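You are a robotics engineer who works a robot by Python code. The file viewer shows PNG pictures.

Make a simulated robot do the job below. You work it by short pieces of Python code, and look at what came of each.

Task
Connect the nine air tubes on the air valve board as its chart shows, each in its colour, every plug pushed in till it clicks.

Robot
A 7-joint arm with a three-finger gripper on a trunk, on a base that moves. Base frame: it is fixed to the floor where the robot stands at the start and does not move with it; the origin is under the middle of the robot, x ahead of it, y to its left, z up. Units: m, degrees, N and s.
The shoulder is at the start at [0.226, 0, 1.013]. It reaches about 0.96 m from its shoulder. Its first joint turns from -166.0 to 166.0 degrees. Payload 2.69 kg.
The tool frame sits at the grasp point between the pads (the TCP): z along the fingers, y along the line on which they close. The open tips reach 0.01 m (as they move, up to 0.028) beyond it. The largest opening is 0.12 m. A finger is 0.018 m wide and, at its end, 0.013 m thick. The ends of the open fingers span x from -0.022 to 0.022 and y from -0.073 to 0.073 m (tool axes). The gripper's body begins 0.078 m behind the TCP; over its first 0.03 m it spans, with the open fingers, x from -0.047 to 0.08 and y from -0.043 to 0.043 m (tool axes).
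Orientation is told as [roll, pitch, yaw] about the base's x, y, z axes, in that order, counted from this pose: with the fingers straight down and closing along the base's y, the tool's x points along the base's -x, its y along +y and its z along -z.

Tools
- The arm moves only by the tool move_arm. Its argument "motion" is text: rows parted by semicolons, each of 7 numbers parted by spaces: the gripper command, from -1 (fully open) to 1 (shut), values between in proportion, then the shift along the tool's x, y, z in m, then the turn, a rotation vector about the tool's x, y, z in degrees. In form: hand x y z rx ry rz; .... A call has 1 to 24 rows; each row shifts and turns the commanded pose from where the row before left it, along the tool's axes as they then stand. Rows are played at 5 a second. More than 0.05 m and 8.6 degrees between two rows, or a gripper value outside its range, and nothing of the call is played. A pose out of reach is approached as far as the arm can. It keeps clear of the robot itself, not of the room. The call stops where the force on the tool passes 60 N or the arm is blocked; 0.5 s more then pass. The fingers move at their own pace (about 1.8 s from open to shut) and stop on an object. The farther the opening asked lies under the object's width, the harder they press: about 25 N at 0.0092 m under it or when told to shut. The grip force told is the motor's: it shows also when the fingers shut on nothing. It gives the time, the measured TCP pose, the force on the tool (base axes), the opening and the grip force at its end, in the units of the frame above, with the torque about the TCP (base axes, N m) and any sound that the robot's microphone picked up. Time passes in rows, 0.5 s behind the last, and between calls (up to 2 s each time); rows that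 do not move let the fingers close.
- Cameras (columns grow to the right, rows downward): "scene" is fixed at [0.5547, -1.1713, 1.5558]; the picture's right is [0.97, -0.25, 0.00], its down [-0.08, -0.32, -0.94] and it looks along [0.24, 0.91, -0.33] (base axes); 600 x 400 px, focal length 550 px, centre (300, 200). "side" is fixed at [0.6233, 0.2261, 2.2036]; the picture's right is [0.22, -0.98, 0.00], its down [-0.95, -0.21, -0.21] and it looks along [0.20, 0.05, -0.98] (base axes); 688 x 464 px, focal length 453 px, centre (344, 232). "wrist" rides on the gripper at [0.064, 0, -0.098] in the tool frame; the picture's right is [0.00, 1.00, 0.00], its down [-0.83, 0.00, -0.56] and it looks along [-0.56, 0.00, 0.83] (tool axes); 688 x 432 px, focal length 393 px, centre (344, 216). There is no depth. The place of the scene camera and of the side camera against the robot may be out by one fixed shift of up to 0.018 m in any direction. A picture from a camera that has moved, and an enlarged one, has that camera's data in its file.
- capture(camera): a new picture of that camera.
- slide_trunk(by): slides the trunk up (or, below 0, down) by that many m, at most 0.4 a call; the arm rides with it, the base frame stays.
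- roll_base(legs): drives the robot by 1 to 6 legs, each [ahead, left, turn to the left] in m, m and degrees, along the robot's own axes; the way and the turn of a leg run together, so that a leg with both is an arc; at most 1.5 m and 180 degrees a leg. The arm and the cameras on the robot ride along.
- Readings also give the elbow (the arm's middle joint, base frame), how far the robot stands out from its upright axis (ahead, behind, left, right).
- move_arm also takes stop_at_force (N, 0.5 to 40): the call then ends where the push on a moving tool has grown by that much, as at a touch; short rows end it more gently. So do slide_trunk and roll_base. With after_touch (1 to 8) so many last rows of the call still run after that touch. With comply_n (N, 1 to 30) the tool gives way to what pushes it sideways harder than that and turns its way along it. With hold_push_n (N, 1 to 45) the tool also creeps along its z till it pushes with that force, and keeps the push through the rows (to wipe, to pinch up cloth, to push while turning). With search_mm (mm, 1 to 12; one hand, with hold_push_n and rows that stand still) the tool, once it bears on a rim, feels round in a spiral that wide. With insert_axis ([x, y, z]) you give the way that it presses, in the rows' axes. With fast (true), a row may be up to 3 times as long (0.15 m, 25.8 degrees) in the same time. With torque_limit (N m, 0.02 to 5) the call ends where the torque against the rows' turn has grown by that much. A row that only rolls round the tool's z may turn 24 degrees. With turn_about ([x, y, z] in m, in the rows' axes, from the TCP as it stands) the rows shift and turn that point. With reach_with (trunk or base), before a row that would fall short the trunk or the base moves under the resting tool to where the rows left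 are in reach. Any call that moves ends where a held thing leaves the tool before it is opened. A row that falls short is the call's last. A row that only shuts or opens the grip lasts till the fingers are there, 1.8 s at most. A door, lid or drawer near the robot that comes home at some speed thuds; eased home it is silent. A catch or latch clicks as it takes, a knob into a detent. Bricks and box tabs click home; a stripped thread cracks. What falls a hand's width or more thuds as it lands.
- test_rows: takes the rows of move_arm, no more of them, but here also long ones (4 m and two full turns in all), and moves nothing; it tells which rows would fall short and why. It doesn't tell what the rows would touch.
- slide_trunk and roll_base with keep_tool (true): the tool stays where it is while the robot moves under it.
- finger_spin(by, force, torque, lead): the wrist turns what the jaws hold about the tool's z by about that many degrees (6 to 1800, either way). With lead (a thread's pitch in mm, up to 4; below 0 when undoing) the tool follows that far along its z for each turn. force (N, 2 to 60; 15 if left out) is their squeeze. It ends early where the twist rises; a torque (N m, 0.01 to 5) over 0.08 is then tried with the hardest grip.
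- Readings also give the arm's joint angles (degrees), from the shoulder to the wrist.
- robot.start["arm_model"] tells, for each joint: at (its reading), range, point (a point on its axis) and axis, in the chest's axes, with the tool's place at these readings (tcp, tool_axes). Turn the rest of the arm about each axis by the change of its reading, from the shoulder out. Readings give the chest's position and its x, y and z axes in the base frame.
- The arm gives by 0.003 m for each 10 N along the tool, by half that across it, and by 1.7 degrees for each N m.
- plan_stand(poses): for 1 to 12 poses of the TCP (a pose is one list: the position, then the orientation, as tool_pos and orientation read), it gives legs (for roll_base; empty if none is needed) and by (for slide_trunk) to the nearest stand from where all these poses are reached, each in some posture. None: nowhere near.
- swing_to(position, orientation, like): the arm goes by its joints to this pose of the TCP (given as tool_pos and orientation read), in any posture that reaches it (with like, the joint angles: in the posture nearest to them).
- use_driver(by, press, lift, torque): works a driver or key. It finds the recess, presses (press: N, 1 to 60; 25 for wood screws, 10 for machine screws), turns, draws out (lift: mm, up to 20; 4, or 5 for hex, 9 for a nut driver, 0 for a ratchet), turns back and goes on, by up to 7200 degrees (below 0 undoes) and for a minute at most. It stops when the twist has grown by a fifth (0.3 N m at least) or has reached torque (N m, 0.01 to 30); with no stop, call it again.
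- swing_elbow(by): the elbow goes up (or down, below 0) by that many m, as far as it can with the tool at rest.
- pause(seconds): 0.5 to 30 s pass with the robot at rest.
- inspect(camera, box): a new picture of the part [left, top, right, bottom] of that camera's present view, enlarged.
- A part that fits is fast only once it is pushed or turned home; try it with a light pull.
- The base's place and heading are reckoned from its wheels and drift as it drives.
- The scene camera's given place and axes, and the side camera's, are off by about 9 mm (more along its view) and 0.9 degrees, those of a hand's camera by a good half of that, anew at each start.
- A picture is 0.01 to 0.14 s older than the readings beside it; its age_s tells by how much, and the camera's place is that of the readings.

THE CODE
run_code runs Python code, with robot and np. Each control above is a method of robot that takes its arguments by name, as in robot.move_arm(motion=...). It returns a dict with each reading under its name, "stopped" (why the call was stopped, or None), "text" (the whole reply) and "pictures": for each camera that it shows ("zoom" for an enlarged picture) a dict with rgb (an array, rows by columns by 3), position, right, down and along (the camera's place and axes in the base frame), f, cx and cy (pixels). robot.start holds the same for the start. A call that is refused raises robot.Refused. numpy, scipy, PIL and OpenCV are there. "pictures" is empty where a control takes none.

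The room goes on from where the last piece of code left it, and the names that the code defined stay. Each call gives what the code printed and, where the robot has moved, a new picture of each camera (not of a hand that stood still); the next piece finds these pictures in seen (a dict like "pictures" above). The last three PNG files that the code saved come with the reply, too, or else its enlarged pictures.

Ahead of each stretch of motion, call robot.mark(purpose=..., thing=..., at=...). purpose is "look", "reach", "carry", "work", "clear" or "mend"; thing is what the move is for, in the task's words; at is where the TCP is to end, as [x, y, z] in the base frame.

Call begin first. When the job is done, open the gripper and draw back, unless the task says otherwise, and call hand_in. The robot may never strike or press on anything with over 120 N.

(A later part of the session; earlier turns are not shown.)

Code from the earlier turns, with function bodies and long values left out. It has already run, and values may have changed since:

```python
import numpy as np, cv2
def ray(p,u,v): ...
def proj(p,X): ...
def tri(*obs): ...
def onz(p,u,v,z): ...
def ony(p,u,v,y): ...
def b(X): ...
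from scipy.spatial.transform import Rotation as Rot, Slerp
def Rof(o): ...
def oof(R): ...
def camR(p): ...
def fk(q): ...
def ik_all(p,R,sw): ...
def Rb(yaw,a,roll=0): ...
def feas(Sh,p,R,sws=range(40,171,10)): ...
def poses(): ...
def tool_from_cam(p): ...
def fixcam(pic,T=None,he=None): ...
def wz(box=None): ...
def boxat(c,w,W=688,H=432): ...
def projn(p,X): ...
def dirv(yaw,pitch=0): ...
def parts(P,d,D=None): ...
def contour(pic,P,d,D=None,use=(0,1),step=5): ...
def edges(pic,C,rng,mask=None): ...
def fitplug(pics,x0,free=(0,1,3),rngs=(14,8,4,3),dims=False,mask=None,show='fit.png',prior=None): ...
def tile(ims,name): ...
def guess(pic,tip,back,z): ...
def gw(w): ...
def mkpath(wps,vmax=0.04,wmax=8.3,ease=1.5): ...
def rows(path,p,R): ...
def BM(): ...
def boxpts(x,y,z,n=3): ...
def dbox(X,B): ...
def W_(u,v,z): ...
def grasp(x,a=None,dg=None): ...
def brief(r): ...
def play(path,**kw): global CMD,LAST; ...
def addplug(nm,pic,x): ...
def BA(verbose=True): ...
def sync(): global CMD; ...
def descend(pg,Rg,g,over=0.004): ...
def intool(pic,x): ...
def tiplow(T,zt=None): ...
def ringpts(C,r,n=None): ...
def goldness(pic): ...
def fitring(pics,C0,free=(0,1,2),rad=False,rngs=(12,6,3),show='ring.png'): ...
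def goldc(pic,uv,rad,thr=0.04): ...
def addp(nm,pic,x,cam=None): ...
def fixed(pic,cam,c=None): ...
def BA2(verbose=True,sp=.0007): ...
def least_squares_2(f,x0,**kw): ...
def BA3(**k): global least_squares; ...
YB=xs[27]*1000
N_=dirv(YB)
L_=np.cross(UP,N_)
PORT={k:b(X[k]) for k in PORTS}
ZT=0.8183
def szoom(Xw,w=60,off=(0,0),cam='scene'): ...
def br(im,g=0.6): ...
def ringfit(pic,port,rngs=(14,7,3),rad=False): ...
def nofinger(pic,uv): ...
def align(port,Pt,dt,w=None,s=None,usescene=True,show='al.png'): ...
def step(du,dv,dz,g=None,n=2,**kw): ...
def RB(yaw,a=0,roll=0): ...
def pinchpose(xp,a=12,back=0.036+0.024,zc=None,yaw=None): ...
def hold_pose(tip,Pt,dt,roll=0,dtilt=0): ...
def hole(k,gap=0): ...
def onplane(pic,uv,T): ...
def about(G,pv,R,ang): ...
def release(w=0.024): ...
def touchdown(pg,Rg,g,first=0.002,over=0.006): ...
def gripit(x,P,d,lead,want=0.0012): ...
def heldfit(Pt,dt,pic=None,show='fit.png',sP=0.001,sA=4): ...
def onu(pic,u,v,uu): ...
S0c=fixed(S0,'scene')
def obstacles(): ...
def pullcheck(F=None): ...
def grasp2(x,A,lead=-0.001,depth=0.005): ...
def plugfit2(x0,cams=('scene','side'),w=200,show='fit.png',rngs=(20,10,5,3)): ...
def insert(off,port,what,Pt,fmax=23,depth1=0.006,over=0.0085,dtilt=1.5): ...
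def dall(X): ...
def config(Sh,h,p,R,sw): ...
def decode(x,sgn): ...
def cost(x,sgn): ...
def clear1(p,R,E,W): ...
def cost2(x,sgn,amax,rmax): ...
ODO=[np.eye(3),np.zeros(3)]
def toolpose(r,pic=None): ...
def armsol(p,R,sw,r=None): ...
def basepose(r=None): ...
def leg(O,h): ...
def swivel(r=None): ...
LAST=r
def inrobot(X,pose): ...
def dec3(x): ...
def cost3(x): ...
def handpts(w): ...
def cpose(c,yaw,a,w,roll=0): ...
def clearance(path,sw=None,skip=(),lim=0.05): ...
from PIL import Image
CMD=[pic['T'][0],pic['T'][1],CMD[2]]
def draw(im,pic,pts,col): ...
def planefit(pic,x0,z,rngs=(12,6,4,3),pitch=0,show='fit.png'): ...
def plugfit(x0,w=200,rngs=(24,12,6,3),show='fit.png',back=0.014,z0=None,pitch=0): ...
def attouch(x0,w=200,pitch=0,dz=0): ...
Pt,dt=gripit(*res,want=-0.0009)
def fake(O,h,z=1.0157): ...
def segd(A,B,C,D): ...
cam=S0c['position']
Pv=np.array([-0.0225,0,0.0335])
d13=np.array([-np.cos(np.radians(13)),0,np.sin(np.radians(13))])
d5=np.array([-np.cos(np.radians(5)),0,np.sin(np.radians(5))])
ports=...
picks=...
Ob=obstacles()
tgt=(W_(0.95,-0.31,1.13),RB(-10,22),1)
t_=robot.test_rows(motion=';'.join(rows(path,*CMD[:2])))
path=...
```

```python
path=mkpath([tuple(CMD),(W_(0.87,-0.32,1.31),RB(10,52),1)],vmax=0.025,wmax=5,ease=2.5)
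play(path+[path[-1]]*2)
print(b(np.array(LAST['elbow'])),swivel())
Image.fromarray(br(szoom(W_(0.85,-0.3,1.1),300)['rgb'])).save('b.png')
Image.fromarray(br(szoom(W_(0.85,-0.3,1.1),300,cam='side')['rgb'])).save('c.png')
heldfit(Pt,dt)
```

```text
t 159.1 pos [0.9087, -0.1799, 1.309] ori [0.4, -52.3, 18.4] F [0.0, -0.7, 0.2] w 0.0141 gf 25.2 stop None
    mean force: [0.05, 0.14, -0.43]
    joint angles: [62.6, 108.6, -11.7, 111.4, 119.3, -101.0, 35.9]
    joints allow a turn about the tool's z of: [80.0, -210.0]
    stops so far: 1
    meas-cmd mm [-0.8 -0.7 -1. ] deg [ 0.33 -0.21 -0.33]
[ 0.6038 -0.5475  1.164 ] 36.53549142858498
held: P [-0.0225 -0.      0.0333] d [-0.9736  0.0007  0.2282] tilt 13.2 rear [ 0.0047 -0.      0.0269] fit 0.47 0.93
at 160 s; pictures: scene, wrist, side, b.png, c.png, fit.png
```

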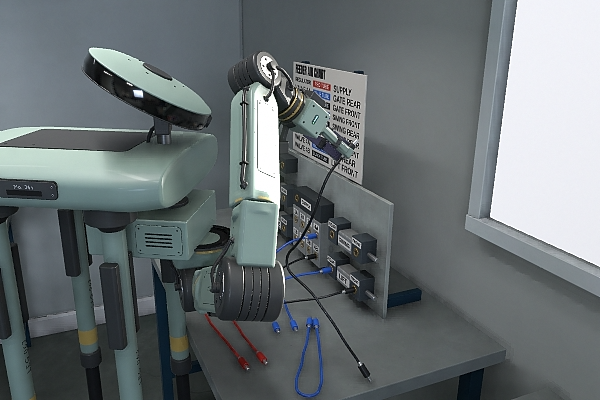

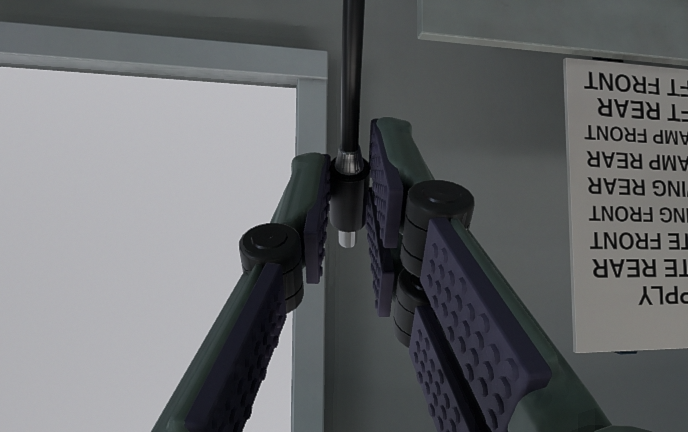

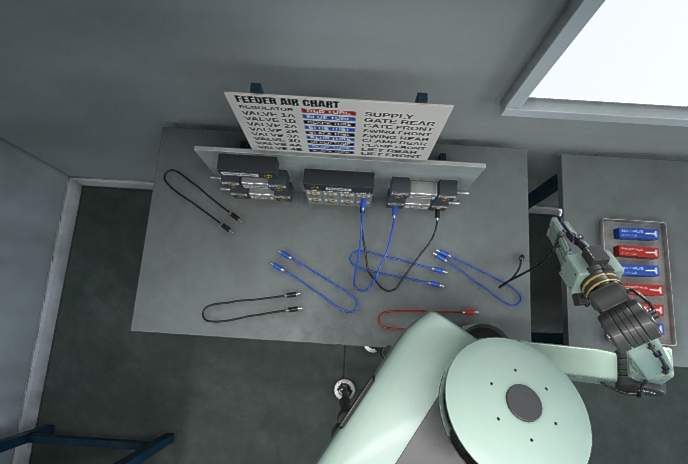

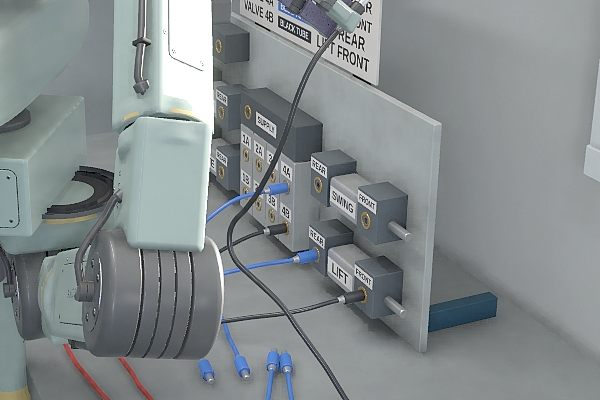

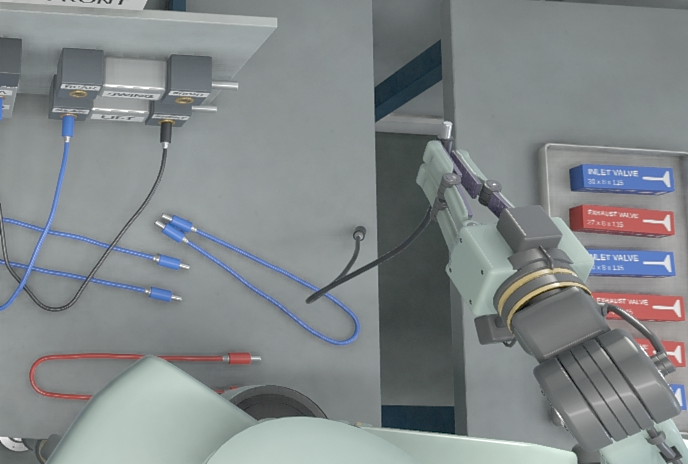

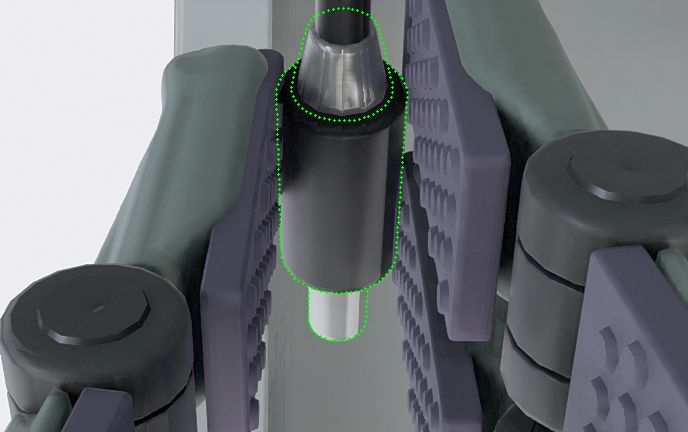

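```python
S=fixed(seen['scene'],'scene');D=fixed(seen['side'],'side')
X,er=tri((S,369,379),(D,521,257));print(b(X),er)
s=szoom(X,70);d_=szoom(X,70,cam='side');tile([br(s['rgb']),br(d_['rgb'])],'a.png')
print(b(tri((S,287,262),(D,499,287))[0]))
for (u,v,z,y,a) in [(0.87,-0.31,1.40,10,60),(0.87,-0.31,1.43,10,65),(0.87,-0.31,1.45,10,70)]:
    path=mkpath([tuple(CMD),(W_(u,v,z),RB(y,a),1)],vmax=0.035,wmax=6,ease=2)
    print((u,v,z,y,a),len(path),robot.test_rows(motion=';'.join(rows(path,*CMD[:2])))['text'][:400])
```

```text
[ 0.904  -0.4208  0.8229] [0.0009, 0.0009]
[ 0.7793 -0.2721  1.0569]
(0.87, -0.31, 1.4, 10, 60) 5 every row is in reach
(0.87, -0.31, 1.43, 10, 65) 6 every row is in reach
(0.87, -0.31, 1.45, 10, 70) 7 every row is in reach
at 160 s; pictures: scene, wrist, side, a.png
```

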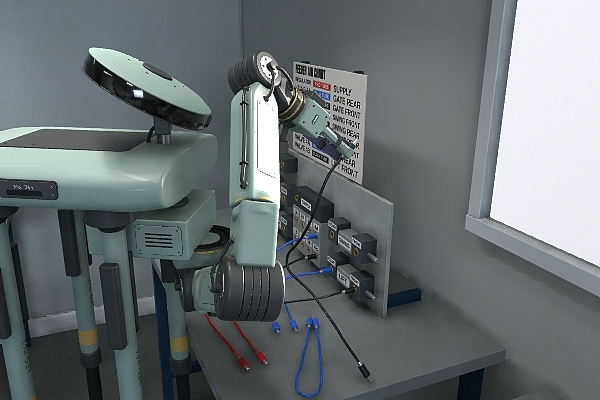

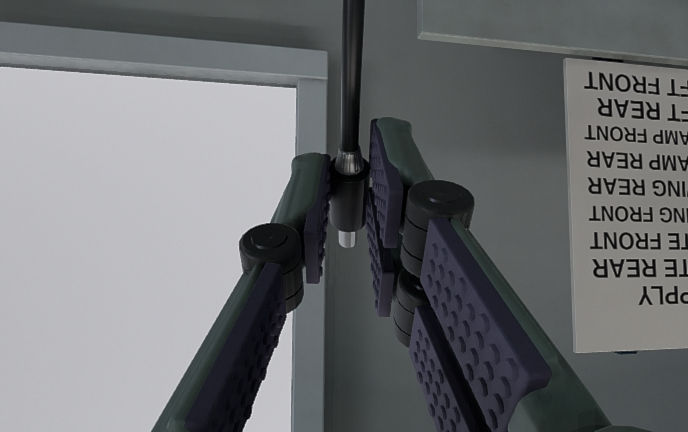

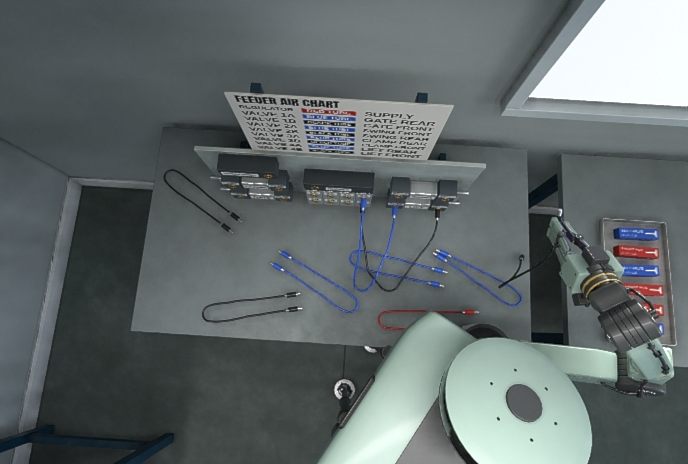

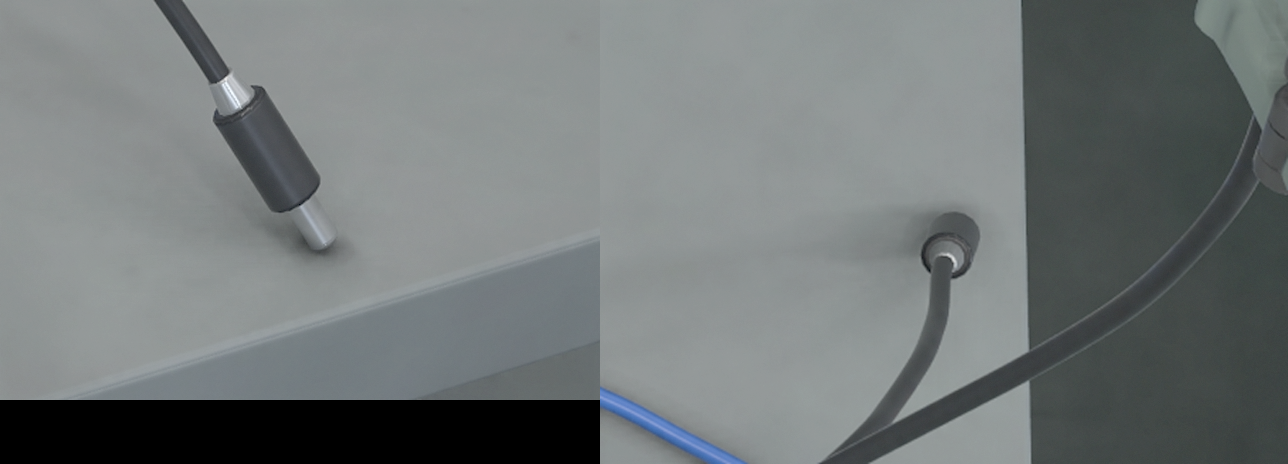

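```python
path=mkpath([tuple(CMD),(W_(0.89,-0.33,1.42),RB(-3,60),1)],vmax=0.02,wmax=4,ease=2.5)
t_=robot.test_rows(motion=';'.join(rows(path,*CMD[:2])))['text'];print(t_)
if 'every row is in reach' in t_:
    play(path+[path[-1]]*2)
    print(b(np.array(LAST['elbow'])),swivel(),leg((0.275,0.16),-10))
    Image.fromarray(br(szoom(W_(0.88,-0.35,1.05),260)['rgb'])).save('b.png')
```

```text
every row is in reach
t 162.0 pos [0.9295, -0.1854, 1.4211] ori [-0.2, -60.1, 5.9] F [-0.3, -0.2, -0.1] w 0.0145 gf 24.7 stop None
    mean force: [0.2, -0.22, -0.06]
    joint angles: [65.4, 123.2, -11.4, 95.1, 110.0, -100.3, 37.1]
    joints allow a turn about the tool's z of: [0.0, -210.0]
    stops so far: 1
    meas-cmd mm [-1.3  0.5  1.1] deg [-0.09 -0.11 -0.32]
[ 0.5911 -0.5022  1.2393] 47.88583020093908 [-0.2358347194829457, 0.19187332652755323, 21.579754295810496]
at 162 s; pictures: scene, wrist, side, b.png
```

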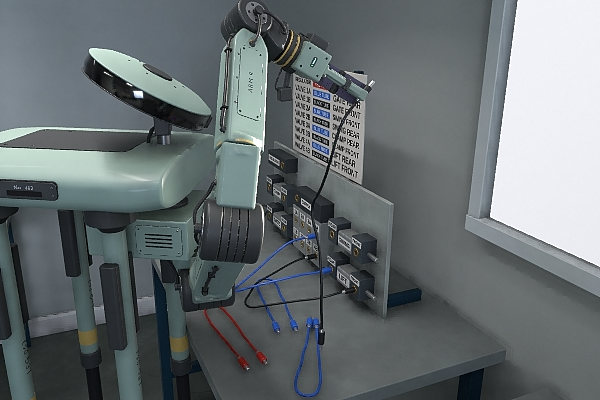

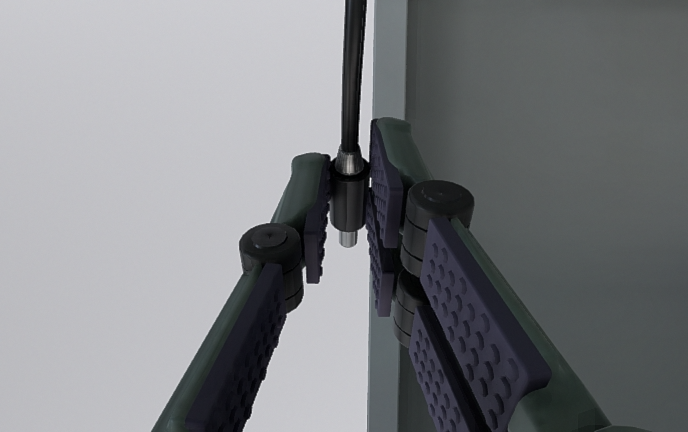

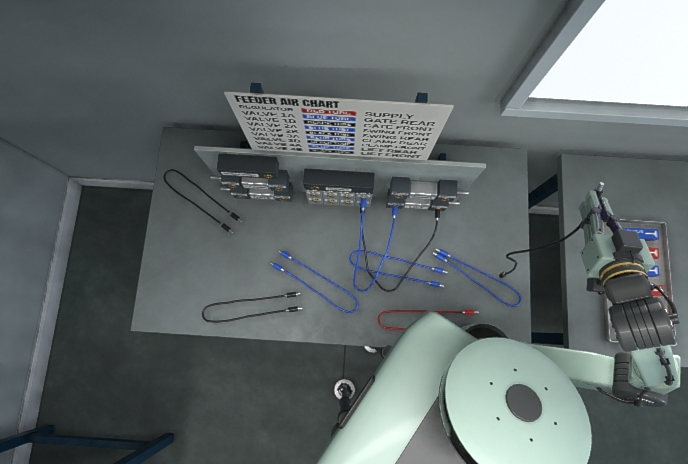

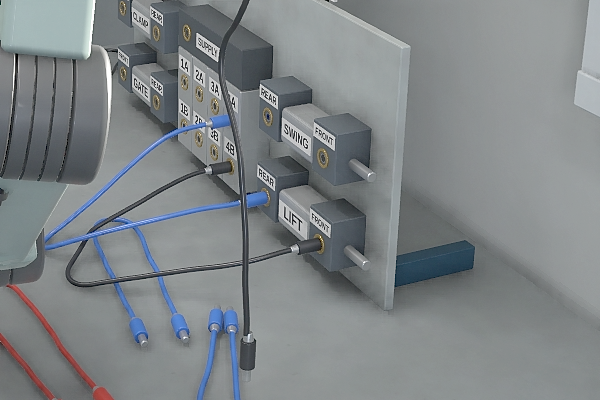

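```python
S=fixed(seen['scene'],'scene');D=fixed(seen['side'],'side')
X,er=tri((S,320,347),(D,501,276));print('tip',b(X),er)
def trace(pS,S_,polyD,D_):
    "3D point of scene pixel pS on the curve drawn in the side picture"
    P=np.array(polyD,float);Q=np.vstack([a+(c-a)*t for a,c in zip(P[:-1],P[1:]) for t in np.linspace(0,1,20)])
    o=[tri((S_,*pS),(D_,*q)) for q in Q];i=int(np.argmin([e[1][0] for e in o]));return b(o[i][0]).round(3),o[i][1][0]
for nm,ps,poly in (('liftF leg',[(330,296),(300,302),(270,306),(248,306)],[(437,222),(432,238),(420,254),(405,277),(395,288),(386,290)]),('liftR leg',[(310,273),(280,280),(250,287)],[(393,220),(389,240),(384,258),(376,278),(365,291)]),('4A leg',[(295,241),(275,254),(255,272),(240,288)],[(362,212),(360,240),(357,265),(355,285),(360,292)])):
    print(nm,[trace(p_,S,poly,D) for p_ in ps])
```

```text
tip [ 0.8307 -0.3396  0.8736] [0.0027, 0.0027]
liftF leg [(array([ 0.956, -0.141,  0.87 ]), 0.0001), (array([ 0.888, -0.104,  0.849]), 0.0002), (array([ 0.82 , -0.065,  0.833]), 0.0005), (array([ 0.777, -0.013,  0.816]), 0.0001)]
liftR leg [(array([ 0.962, -0.012,  0.876]), 0.0006), (array([0.877, 0.004, 0.865]), 0.0004), (array([0.8  , 0.031, 0.847]), 0.0006)]
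4A leg [(array([0.958, 0.082, 0.937]), 0.0007), (array([0.896, 0.083, 0.907]), 0.0007), (array([0.834, 0.086, 0.861]), 0.0), (array([0.788, 0.087, 0.819]), 0.0004)]
at 162 s; pictures: none, as the robot has not moved
```

```python
lg=leg((0.27,0.12),0);print(lg)
robot.mark(purpose='carry',thing='black tube plug',at=list(map(float,hold_pose(hole('swingR',0.007),Pt,dt)[0])))
r=robot.roll_base(legs=[lg]);LAST=r;brief(r);sync();print(basepose(),b(CMD[0]),oof(CMD[1]))
```

```text
[-0.21354665000034068, 0.1727759773048691, 31.579754295810496]
t 165.3 pos [0.7447, 0.2885, 1.4192] ori [-0.2, -60.1, 37.1] F [-0.1, -0.1, 1.0] w 0.014 gf 24.5 stop None
    joint angles: [59.4, 122.0, -10.0, 95.5, 105.6, -105.1, 38.9]
    stops so far: 1
(array([0.268 , 0.1237]), np.float64(-0.3519722806262866)) [0.7806 0.1675 1.419 ] [ -0.3127 -60.0606  37.3159]
at 165 s; pictures: scene, wrist, side
```

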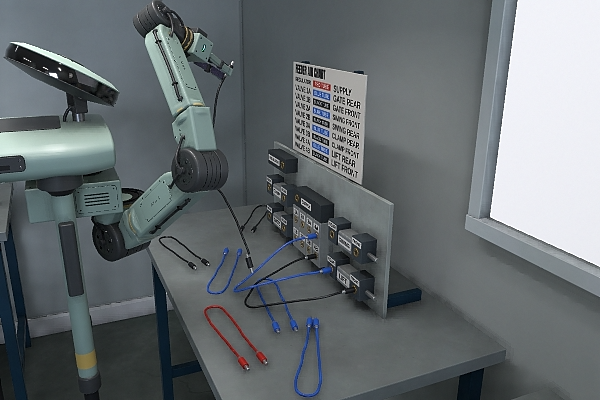

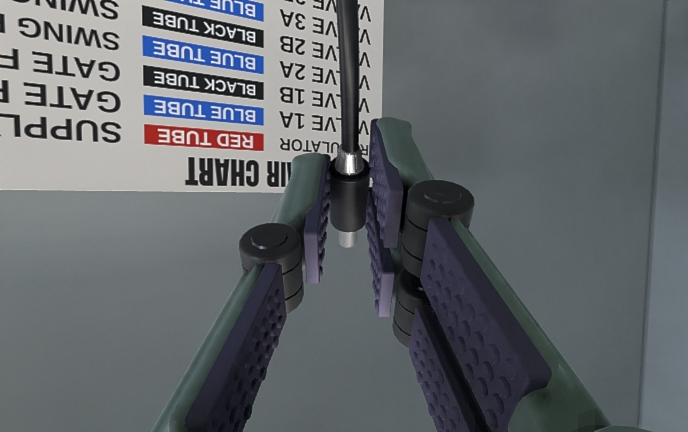

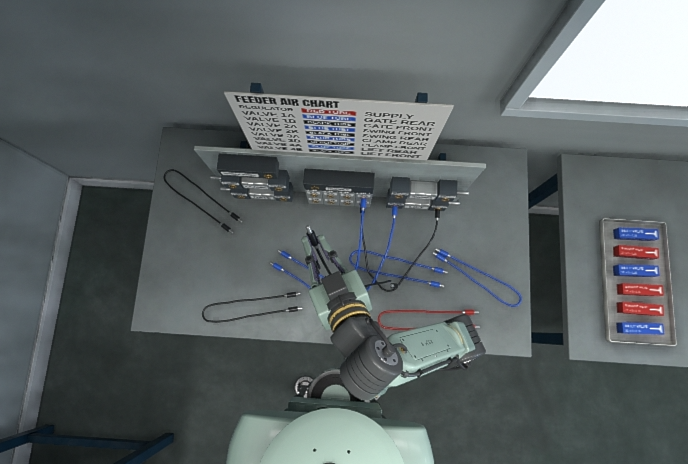

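```python
s=szoom(W_(0.8,0.05,0.92),150);d_=szoom(W_(0.8,0.05,0.92),150,cam='side');Image.fromarray(br(s['rgb'])).save('a.png');Image.fromarray(br(d_['rgb'])).save('b.png')
s2=szoom(W_(0.8,0.05,0.92),150);Image.fromarray(br(s2['rgb'])).save('c.png');print(s.get('age_s'))
```

```text
0.022
at 168 s; pictures: a.png, b.png, c.png
```

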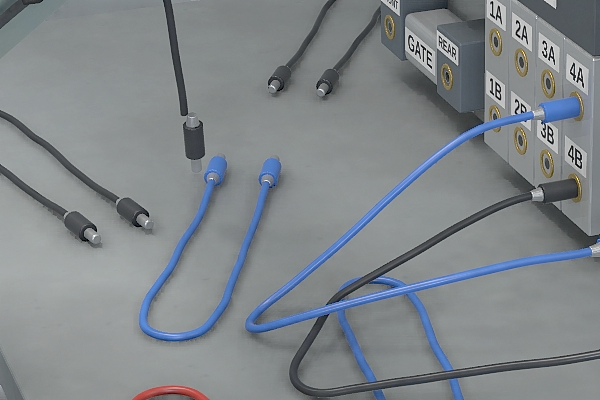

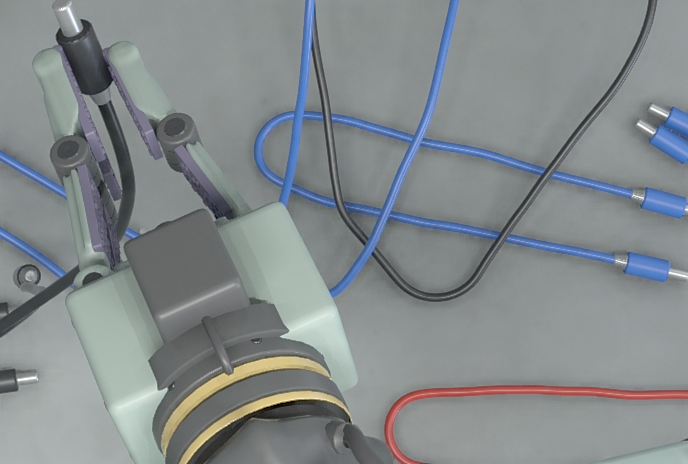

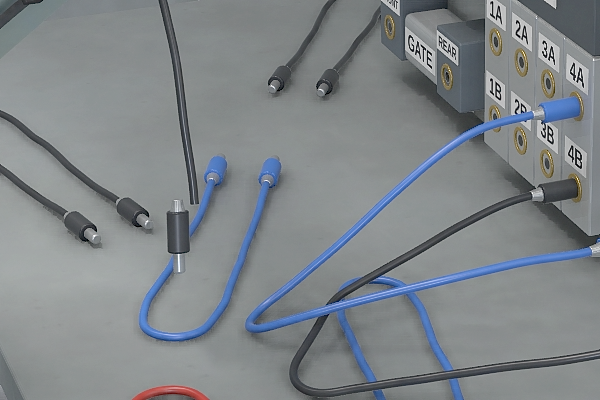

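```python
r=robot.pause(seconds=6);LAST=r
ims=[]
for i in range(4):
    s=szoom(W_(0.75,0.13,0.92),130);ims.append(cv2.resize(br(s['rgb']),(450,300)));robot.pause(seconds=0.5)
tile(ims,'a.png')
```

```text
at 179 s; pictures: scene, wrist, side, a.png
```

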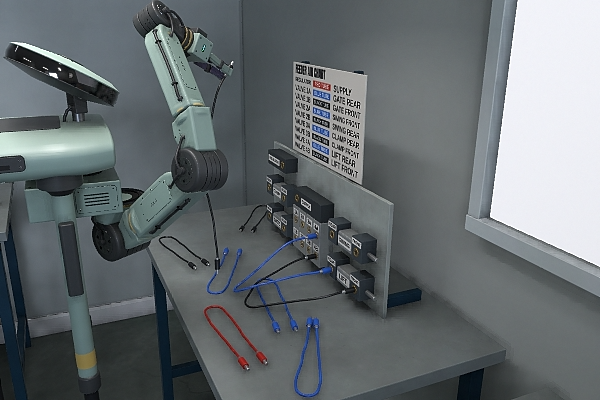

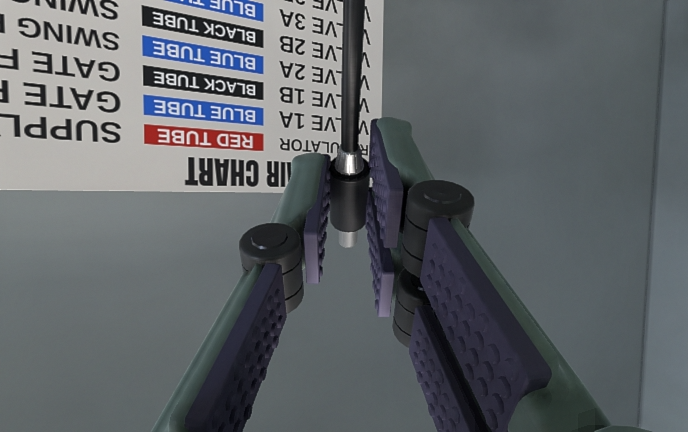

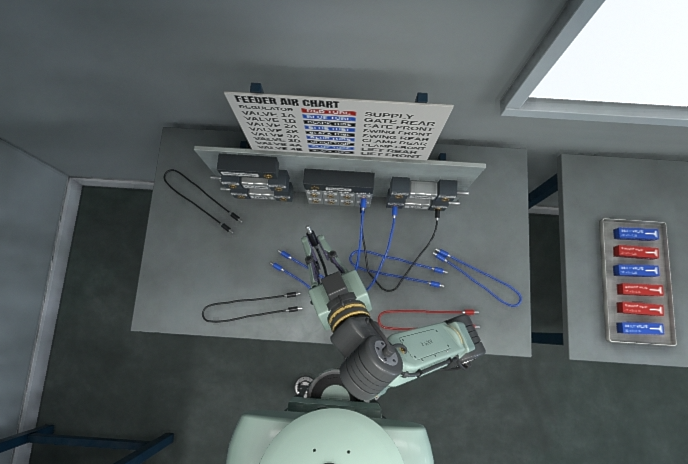

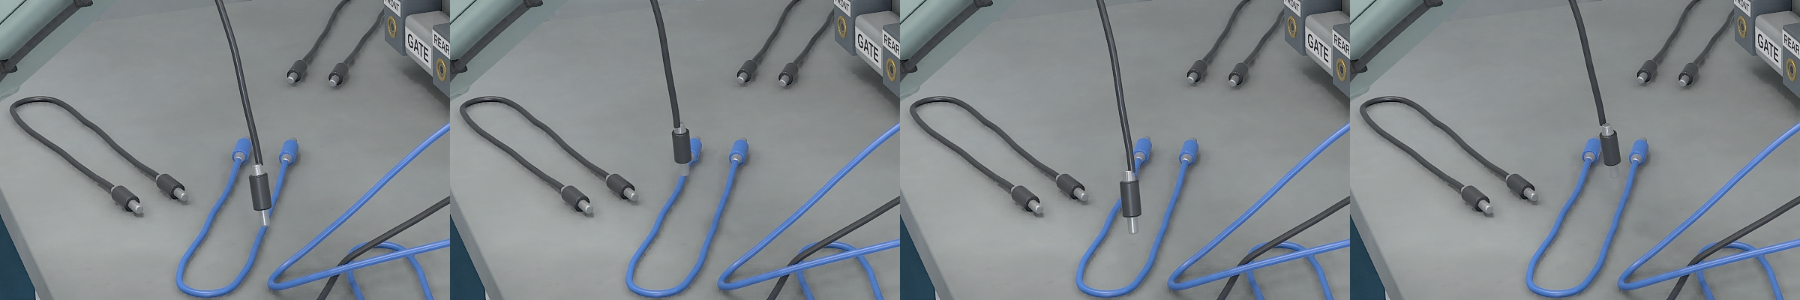

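```python
LAST=robot.pause(seconds=5);sync();CMD[2]=1
Pt=np.array([-0.0226,0,0.0334]);dt=np.array([-0.9744,0,0.225])
A=(W_(0.975,0.29,1.40),RB(35,58),1)
p1=mkpath([tuple(CMD),A],vmax=0.0175,ease=0)
B=(W_(0.972,0.285,1.352),RB(33,55),1)
p2=mkpath([A,B],vmax=0.012,ease=1)
pE,RE=hold_pose(hole('swingR',0.05)+[0,0,0.02],Pt,dt)
p3=mkpath([B,(W_(0.90,0.12,1.29),RB(20,45),1),(W_(0.885,0.0,1.16),RB(5,25),1),(pE,RE,1)],vmax=0.028,ease=2)
print(len(p1),len(p2),len(p3))
t1=robot.test_rows(motion=';'.join(rows(p1+p2,*CMD[:2])))['text'];print(t1)
t2=robot.test_rows(motion=';'.join(rows([p1[-1]]+p3,*CMD[:2])))['text'];print(t2)
clearance(p1+p2,sw=60,lim=0.07);clearance(p3,sw=70,lim=0.07)
if 'every row is in reach' in t1:
    play(p1+p2+[p2[-1]])
    s=szoom(W_(0.92,0.2,0.95),170);Image.fromarray(br(s['rgb'])).save('a.png')
```

```text
14 6 21
every row is in reach
every row is in reach
clear {'fing': (0.069, 'chart', 13)}
q min [  29.  114.  -32.   78.   83. -100.   26.] max [ 70. 124. -15.  96. 114. -94.  36.]
clear {'fing': (0.066, 'cylRhi', 20)}
q min [  37.   94.  -54.   87.   91. -113.   31.] max [ 76. 118. -31. 110. 110. -93.  40.]
t 191.2 pos [0.9164, 0.4328, 1.3546] ori [0.0, -54.8, 42.2] F [-0.2, 0.0, 0.2] w 0.014 gf 24.5 stop None
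    joint angles: [32.3, 115.5, -34.2, 86.0, 86.3, -97.2, 30.0]
    joints allow a turn about the tool's z of: [140.0, -200.0]
    stops so far: 1
    meas-cmd mm [ 1.3 -1.5  2.6] deg [-0.13  0.15  0.15]
at 191 s; pictures: scene, wrist, side, a.png
```

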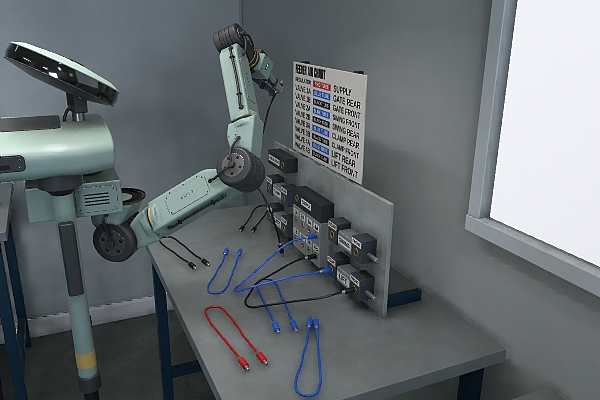

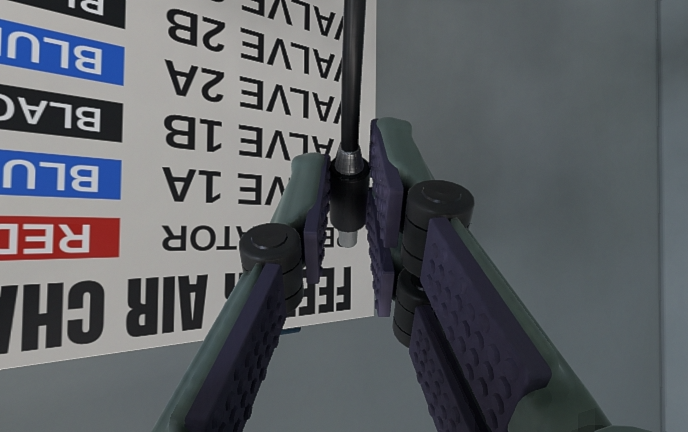

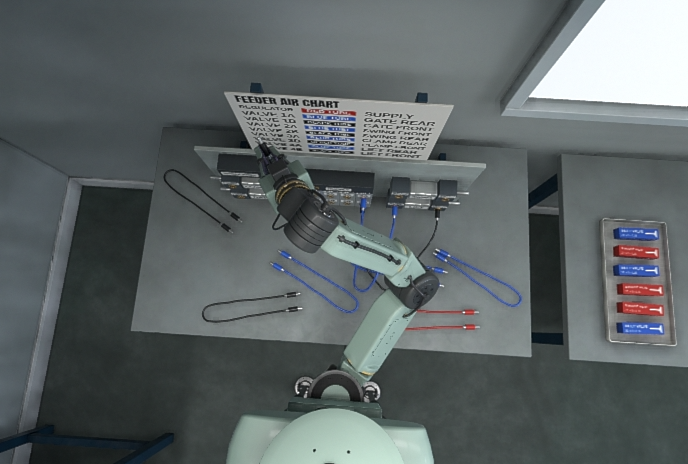

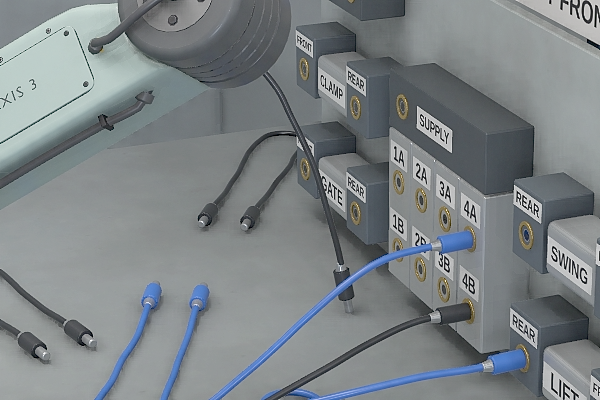

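```python
print('tip at',b(onz(s,350,312,ZT+0.002)))
p3=mkpath([tuple(CMD),(W_(0.87,0.19,1.29),RB(22,45),1),(W_(0.86,0.05,1.16),RB(5,26),1),(pE,RE,1)],vmax=0.028,ease=2)
t2=robot.test_rows(motion=';'.join(rows(p3,*CMD[:2])))['text'];print(t2,len(p3))
if 'every row is in reach' in t2:
    play(p3);print(swivel())
    s=szoom(W_(0.92,0.12,0.9),170);Image.fromarray(br(s['rgb'])).save('a.png')
    full=wz();H=hole('swingR');w=wz(boxat(proj(full,H),150))
    C,_,n,e=ringfit(w,PORT['swingR'],rngs=(30,16,8,3));print('ring off',(C-PORT['swingR'])*1000,n,e)
    im=br(w['rgb']).copy()
    for c in w['ringuv']: cv2.circle(im,(int(c[0]),int(c[1])),1,(255,0,255),-1)
    Image.fromarray(im).save('b.png')
    heldfit(Pt,dt)
```

```text
tip at [0.9809 0.2344 0.8203]
every row is in reach 21
t 198.2 pos [0.9201, 0.1276, 1.0336] ori [-0.2, -12.9, 9.1] F [-0.3, 0.4, -0.6] w 0.0144 gf 25.0 stop None
    joint angles: [77.0, 105.9, -63.0, 108.2, 106.5, -99.2, 37.0]
    joints allow a turn about the tool's z of: [80.0, -210.0]
    stops so far: 1
    meas-cmd mm [-2.1 -0.5  1.9] deg [-0.21  0.07  0.01]
87.72451818248416
ring off [ 0.6227  3.1188 -0.2811] 96 0.4948767756774096
held: P [-0.0228  0.      0.0322] d [-0.986   0.0062  0.1667] tilt 9.6 rear [ 0.0048 -0.0002  0.0275] fit 0.44 0.95
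at 199 s; pictures: scene, wrist, side, a.png, b.png, fit.png
```

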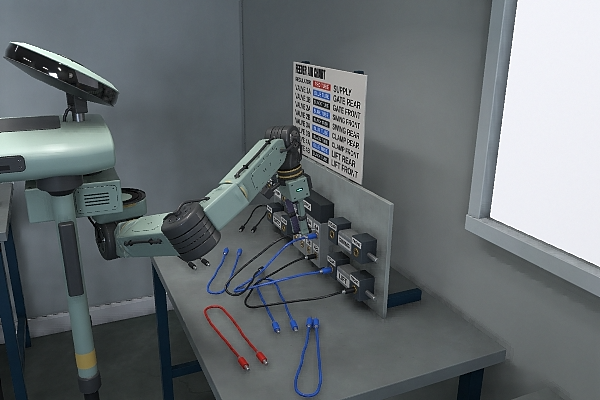

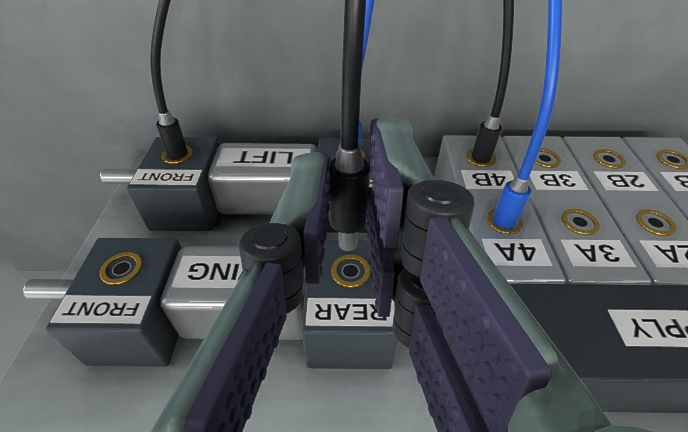

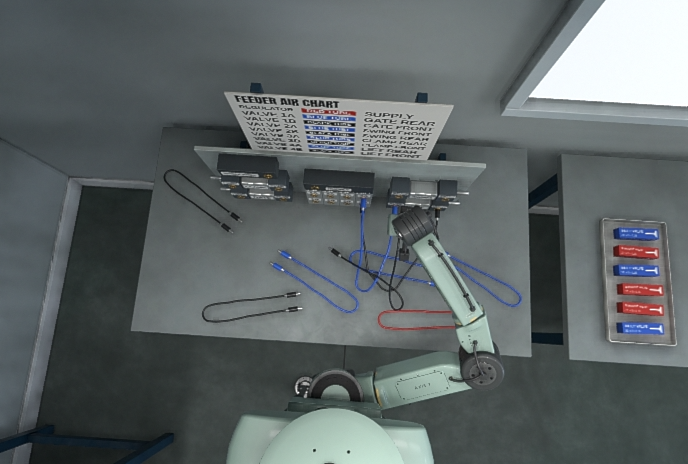

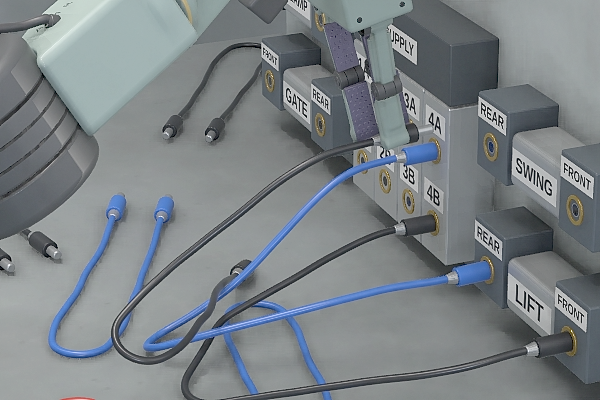

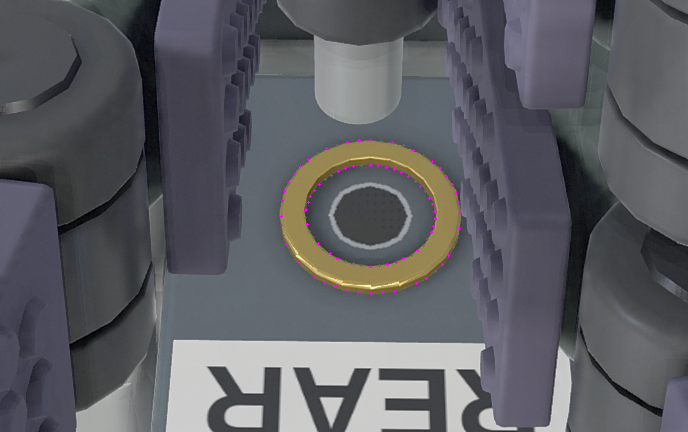

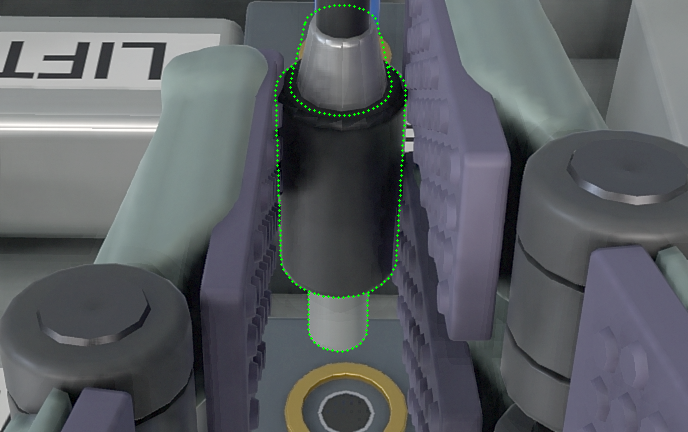

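```python
def register(names,apply=True):
    global ODO
    full=wz();M=[];Tt=[];ims=[]
    for k in names:
        H=hole(k);c=proj(full,H)
        if not(25<c[0]<663 and 20<c[1]<412): print(k,'out');continue
        w=wz(boxat(c,120));C,_,n,e=ringfit(w,PORT[k],rngs=(30,16,8,3))
        X=onz(w,*proj(w,W_(*C)),H[2]);print(k,'on face',((C-b(H))*1000).round(1),'on z',(b(X-H)*1000).round(1),n,round(e,2))
        im=br(w['rgb']).copy()
        for c in w['ringuv']: cv2.circle(im,(int(c[0]),int(c[1])),2,(255,0,255),-1)
        ims.append(cv2.resize(im,(275,173)))
        if n>60 and e<0.8: M.append(X);Tt.append(H)
    tile(ims,'reg.png');M=np.array(M);Tt=np.array(Tt);m,t=M.mean(0),Tt.mean(0);A=(M-m)[:,:2];B=(Tt-t)[:,:2]
    th=np.arctan2((A[:,0]*B[:,1]-A[:,1]*B[:,0]).sum(),(A*B).sum());print('turn',np.degrees(th),'shift',b(t-m)*1000)
    return th,m,t
th,m,t=register(['swingF','swingR','3A','2A','3B','2B','1B'])
```

```text
swingF on face [0.  3.6 0.2] on z [0.3 3.4 0. ] 96 0.52
swingR on face [-0.   3.1 -0.3] on z [-0.4  3.1  0. ] 96 0.53
3A on face [-0.   3.3 -0.7] on z [-0.8  2.6  0. ] 93 0.46
2A on face [-0.   3.7 -1. ] on z [-1.   2.6  0. ] 93 0.39
3B on face [-0.   3.2 -0.1] on z [-0.1  3.1  0. ] 67 0.37
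2B on face [ 0.   3.6 -0.4] on z [-0.3  3.3  0. ] 96 0.41
1B out
turn -0.1385469610106269 shift [ 0.3933 -3.0131  0.    ]
at 200 s; pictures: reg.png
```

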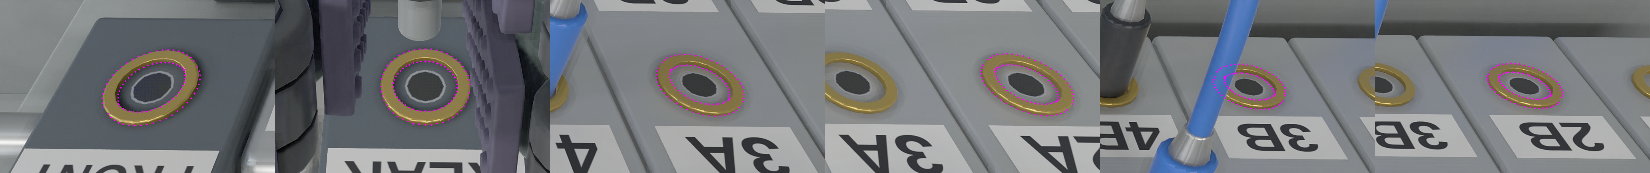

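```python
sh=-0.003*L_;ODO=[ODO[0],ODO[1]+sh];CMD[0]=CMD[0]+sh
Pt=np.array([-0.0228,0,0.0322]);dt=np.array([-0.986,0,0.1667])
p,R=hold_pose(hole('swingR',0.007),Pt,dt)
play(mkpath([tuple(CMD),(p-0.012*N_+[0,0,0.002],R,1),(p,R,1)],vmax=0.015,ease=1.5))
off,x,Pn,dn=align('swingR',Pt,dt)
off2,*_=align('swingR',Pt,dt,usescene=False,show='al2.png')
```

```text
t 201.6 pos [0.9658, 0.1381, 1.0146] ori [-0.1, -9.9, 9.0] F [1.3, -0.8, -0.1] w 0.0144 gf 25.1 stop None
    joint angles: [69.3, 105.6, -68.3, 99.5, 103.9, -99.9, 34.7]
    joints allow a turn about the tool's z of: [130.0, -200.0]
    stops so far: 1
    meas-cmd mm [-0.1  0.   2.4] deg [-0.05 -0.32 -0.07]
 ring off mm [-0.44  0.06] 74 0.47
 ring off mm [ 0.26 -0.18] 94 0.46
tip - hole mm (in,left,up) [-9.52  0.54  3.78] yaw 0.7 pitch -0.4 fit 0.43 0.93 | held [-0.0212 -0.      0.0302] [-0.9842  0.0114  0.177 ]
 ring off mm [-0.46  0.07] 74 0.53
tip - hole mm (in,left,up) [-8.16  0.53  2.67] yaw 0.6 pitch 0.5 fit 0.07 0.93 | held [-0.0223 -0.      0.0316] [-0.9866  0.0088  0.1629]
at 202 s; pictures: scene, wrist, side, al.png, al2.png
```

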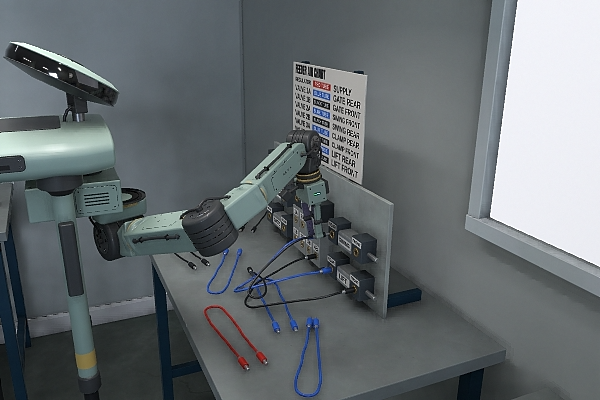

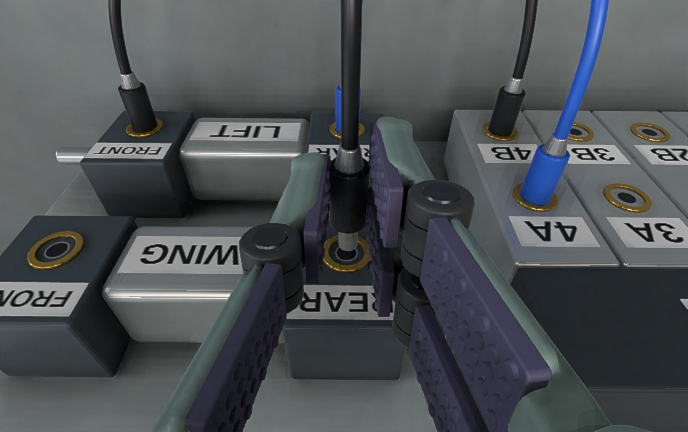

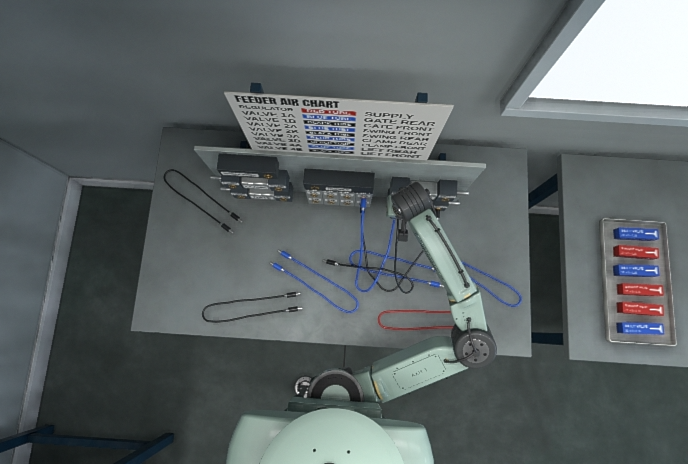

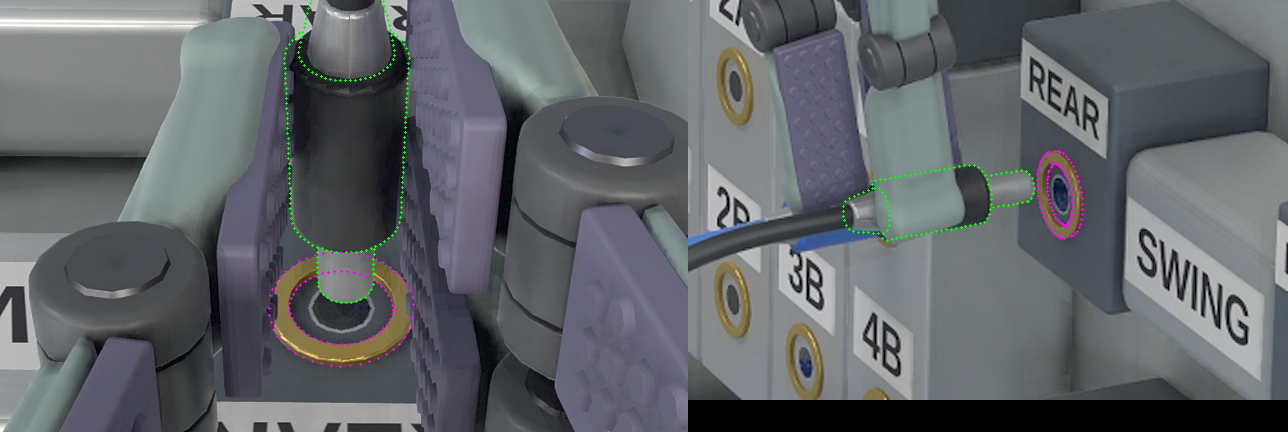

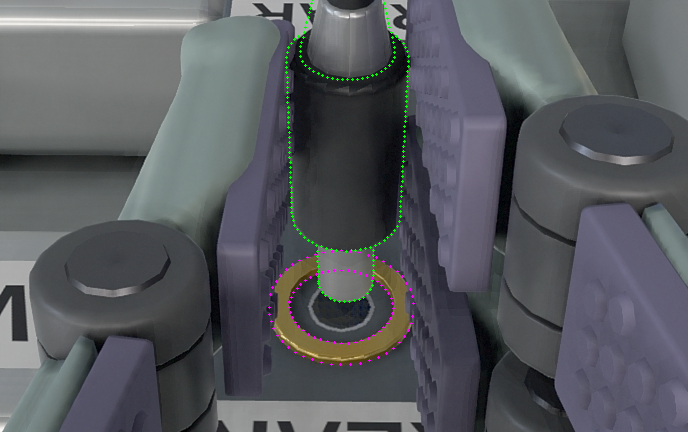

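```python
r,ok=insert(off,'swingR','black tube into SWING REAR',Pn)
print(ok,[l for l in r['text'].split('\n') if 'heard' in l or 'sound' in l])
s=szoom(hole('swingR',0.02),55);w=wz(boxat((349,215),200));tile([br(w['rgb']),br(s['rgb'])],'a.png')
```

```text
t 203.8 pos [0.9776, 0.1392, 1.0115] ori [-0.1, -9.7, 8.9] F [-4.2, -2.0, 1.5] w 0.0144 gf 24.8 stop None
    joint angles: [67.6, 106.1, -70.0, 96.9, 103.5, -99.2, 33.5]
    joints allow a turn about the tool's z of: [140.0, -200.0]
    stops so far: 1
    meas-cmd mm [-3.  -0.7  1.1] deg [ 0.03  0.14 -0.24]
t 205.8 pos [0.9892, 0.1412, 1.0105] ori [0.0, -9.4, 9.2] F [-24.2, -2.6, 0.0] w 0.0138 gf 24.9 stop None
    joint angles: [65.8, 105.8, -70.5, 94.5, 102.8, -99.5, 32.4]
    joints allow a turn about the tool's z of: [140.0, -200.0]
    heard: snap
    stops so far: 1
    meas-cmd mm [-7.  -1.2  0.8] deg [-0.15  1.94  0.07]
went [ 0.0243  0.0024 -0.0036] gap was 0.009524357681557499 torque [-0.11, 0.57, 0.05]
True ['heard: snap']
at 206 s; pictures: scene, wrist, side, a.png
```

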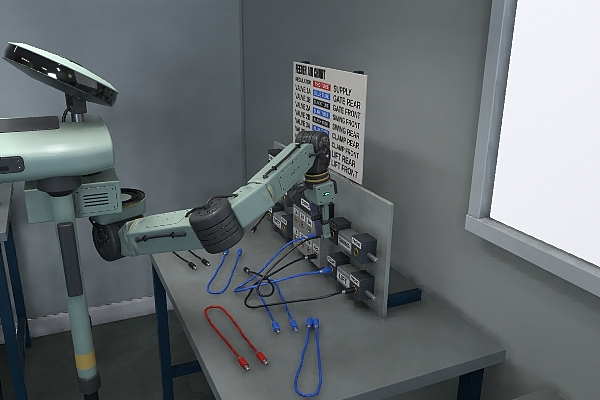

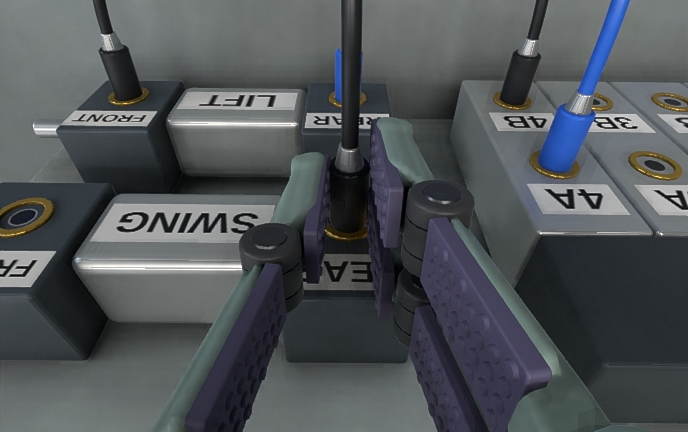

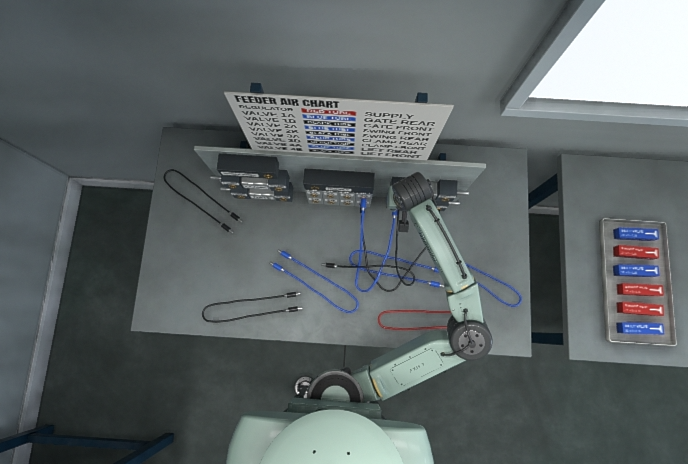

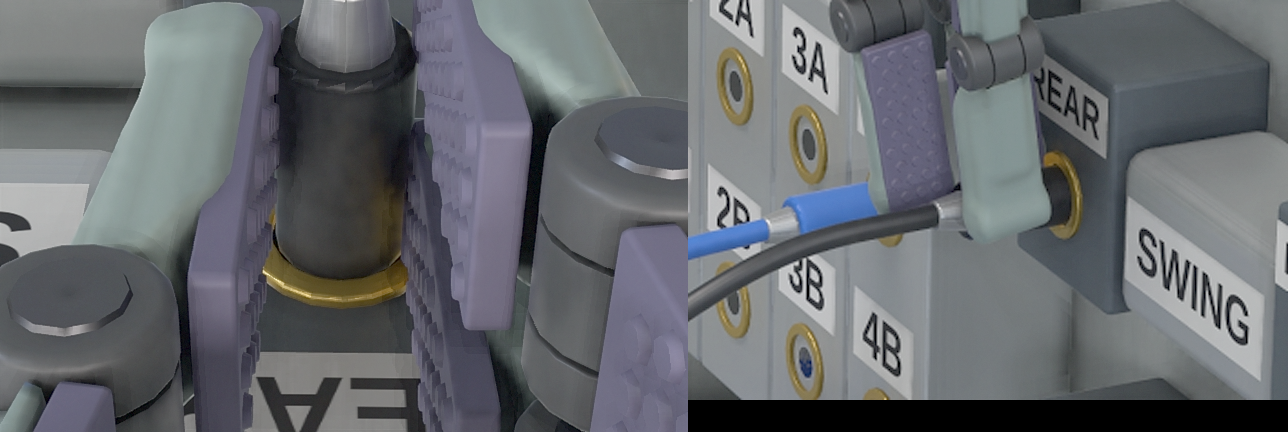

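```python
r=pullcheck();print('pull',np.array(r['contact_force'])@N_)
s=szoom(W_(0.83,0.12,0.84),100);d_=szoom(W_(0.83,0.12,0.84),110,cam='side')
Image.fromarray(br(s['rgb'])).save('a.png');Image.fromarray(br(d_['rgb'])).save('b.png')
s3=szoom(hole('swingR',0.02),55);Image.fromarray(br(s3['rgb'])).save('c.png')
```

```text
t 206.8 pos [0.9878, 0.1398, 1.0088] ori [0.0, -11.6, 9.1] F [8.3, 0.9, 1.9] w 0.0138 gf 24.9 stop None
    mean force: [8.23, 0.07, 1.92]
    joint angles: [67.5, 105.2, -69.5, 97.0, 101.9, -98.0, 33.5]
    joints allow a turn about the tool's z of: [140.0, -200.0]
    stops so far: 1
    meas-cmd mm [ 3.4 -0.7 -0.9] deg [ 0.2  -0.24 -0.02]
pull 8.338254818322664
at 207 s; pictures: scene, wrist, side, a.png, b.png, c.png
```

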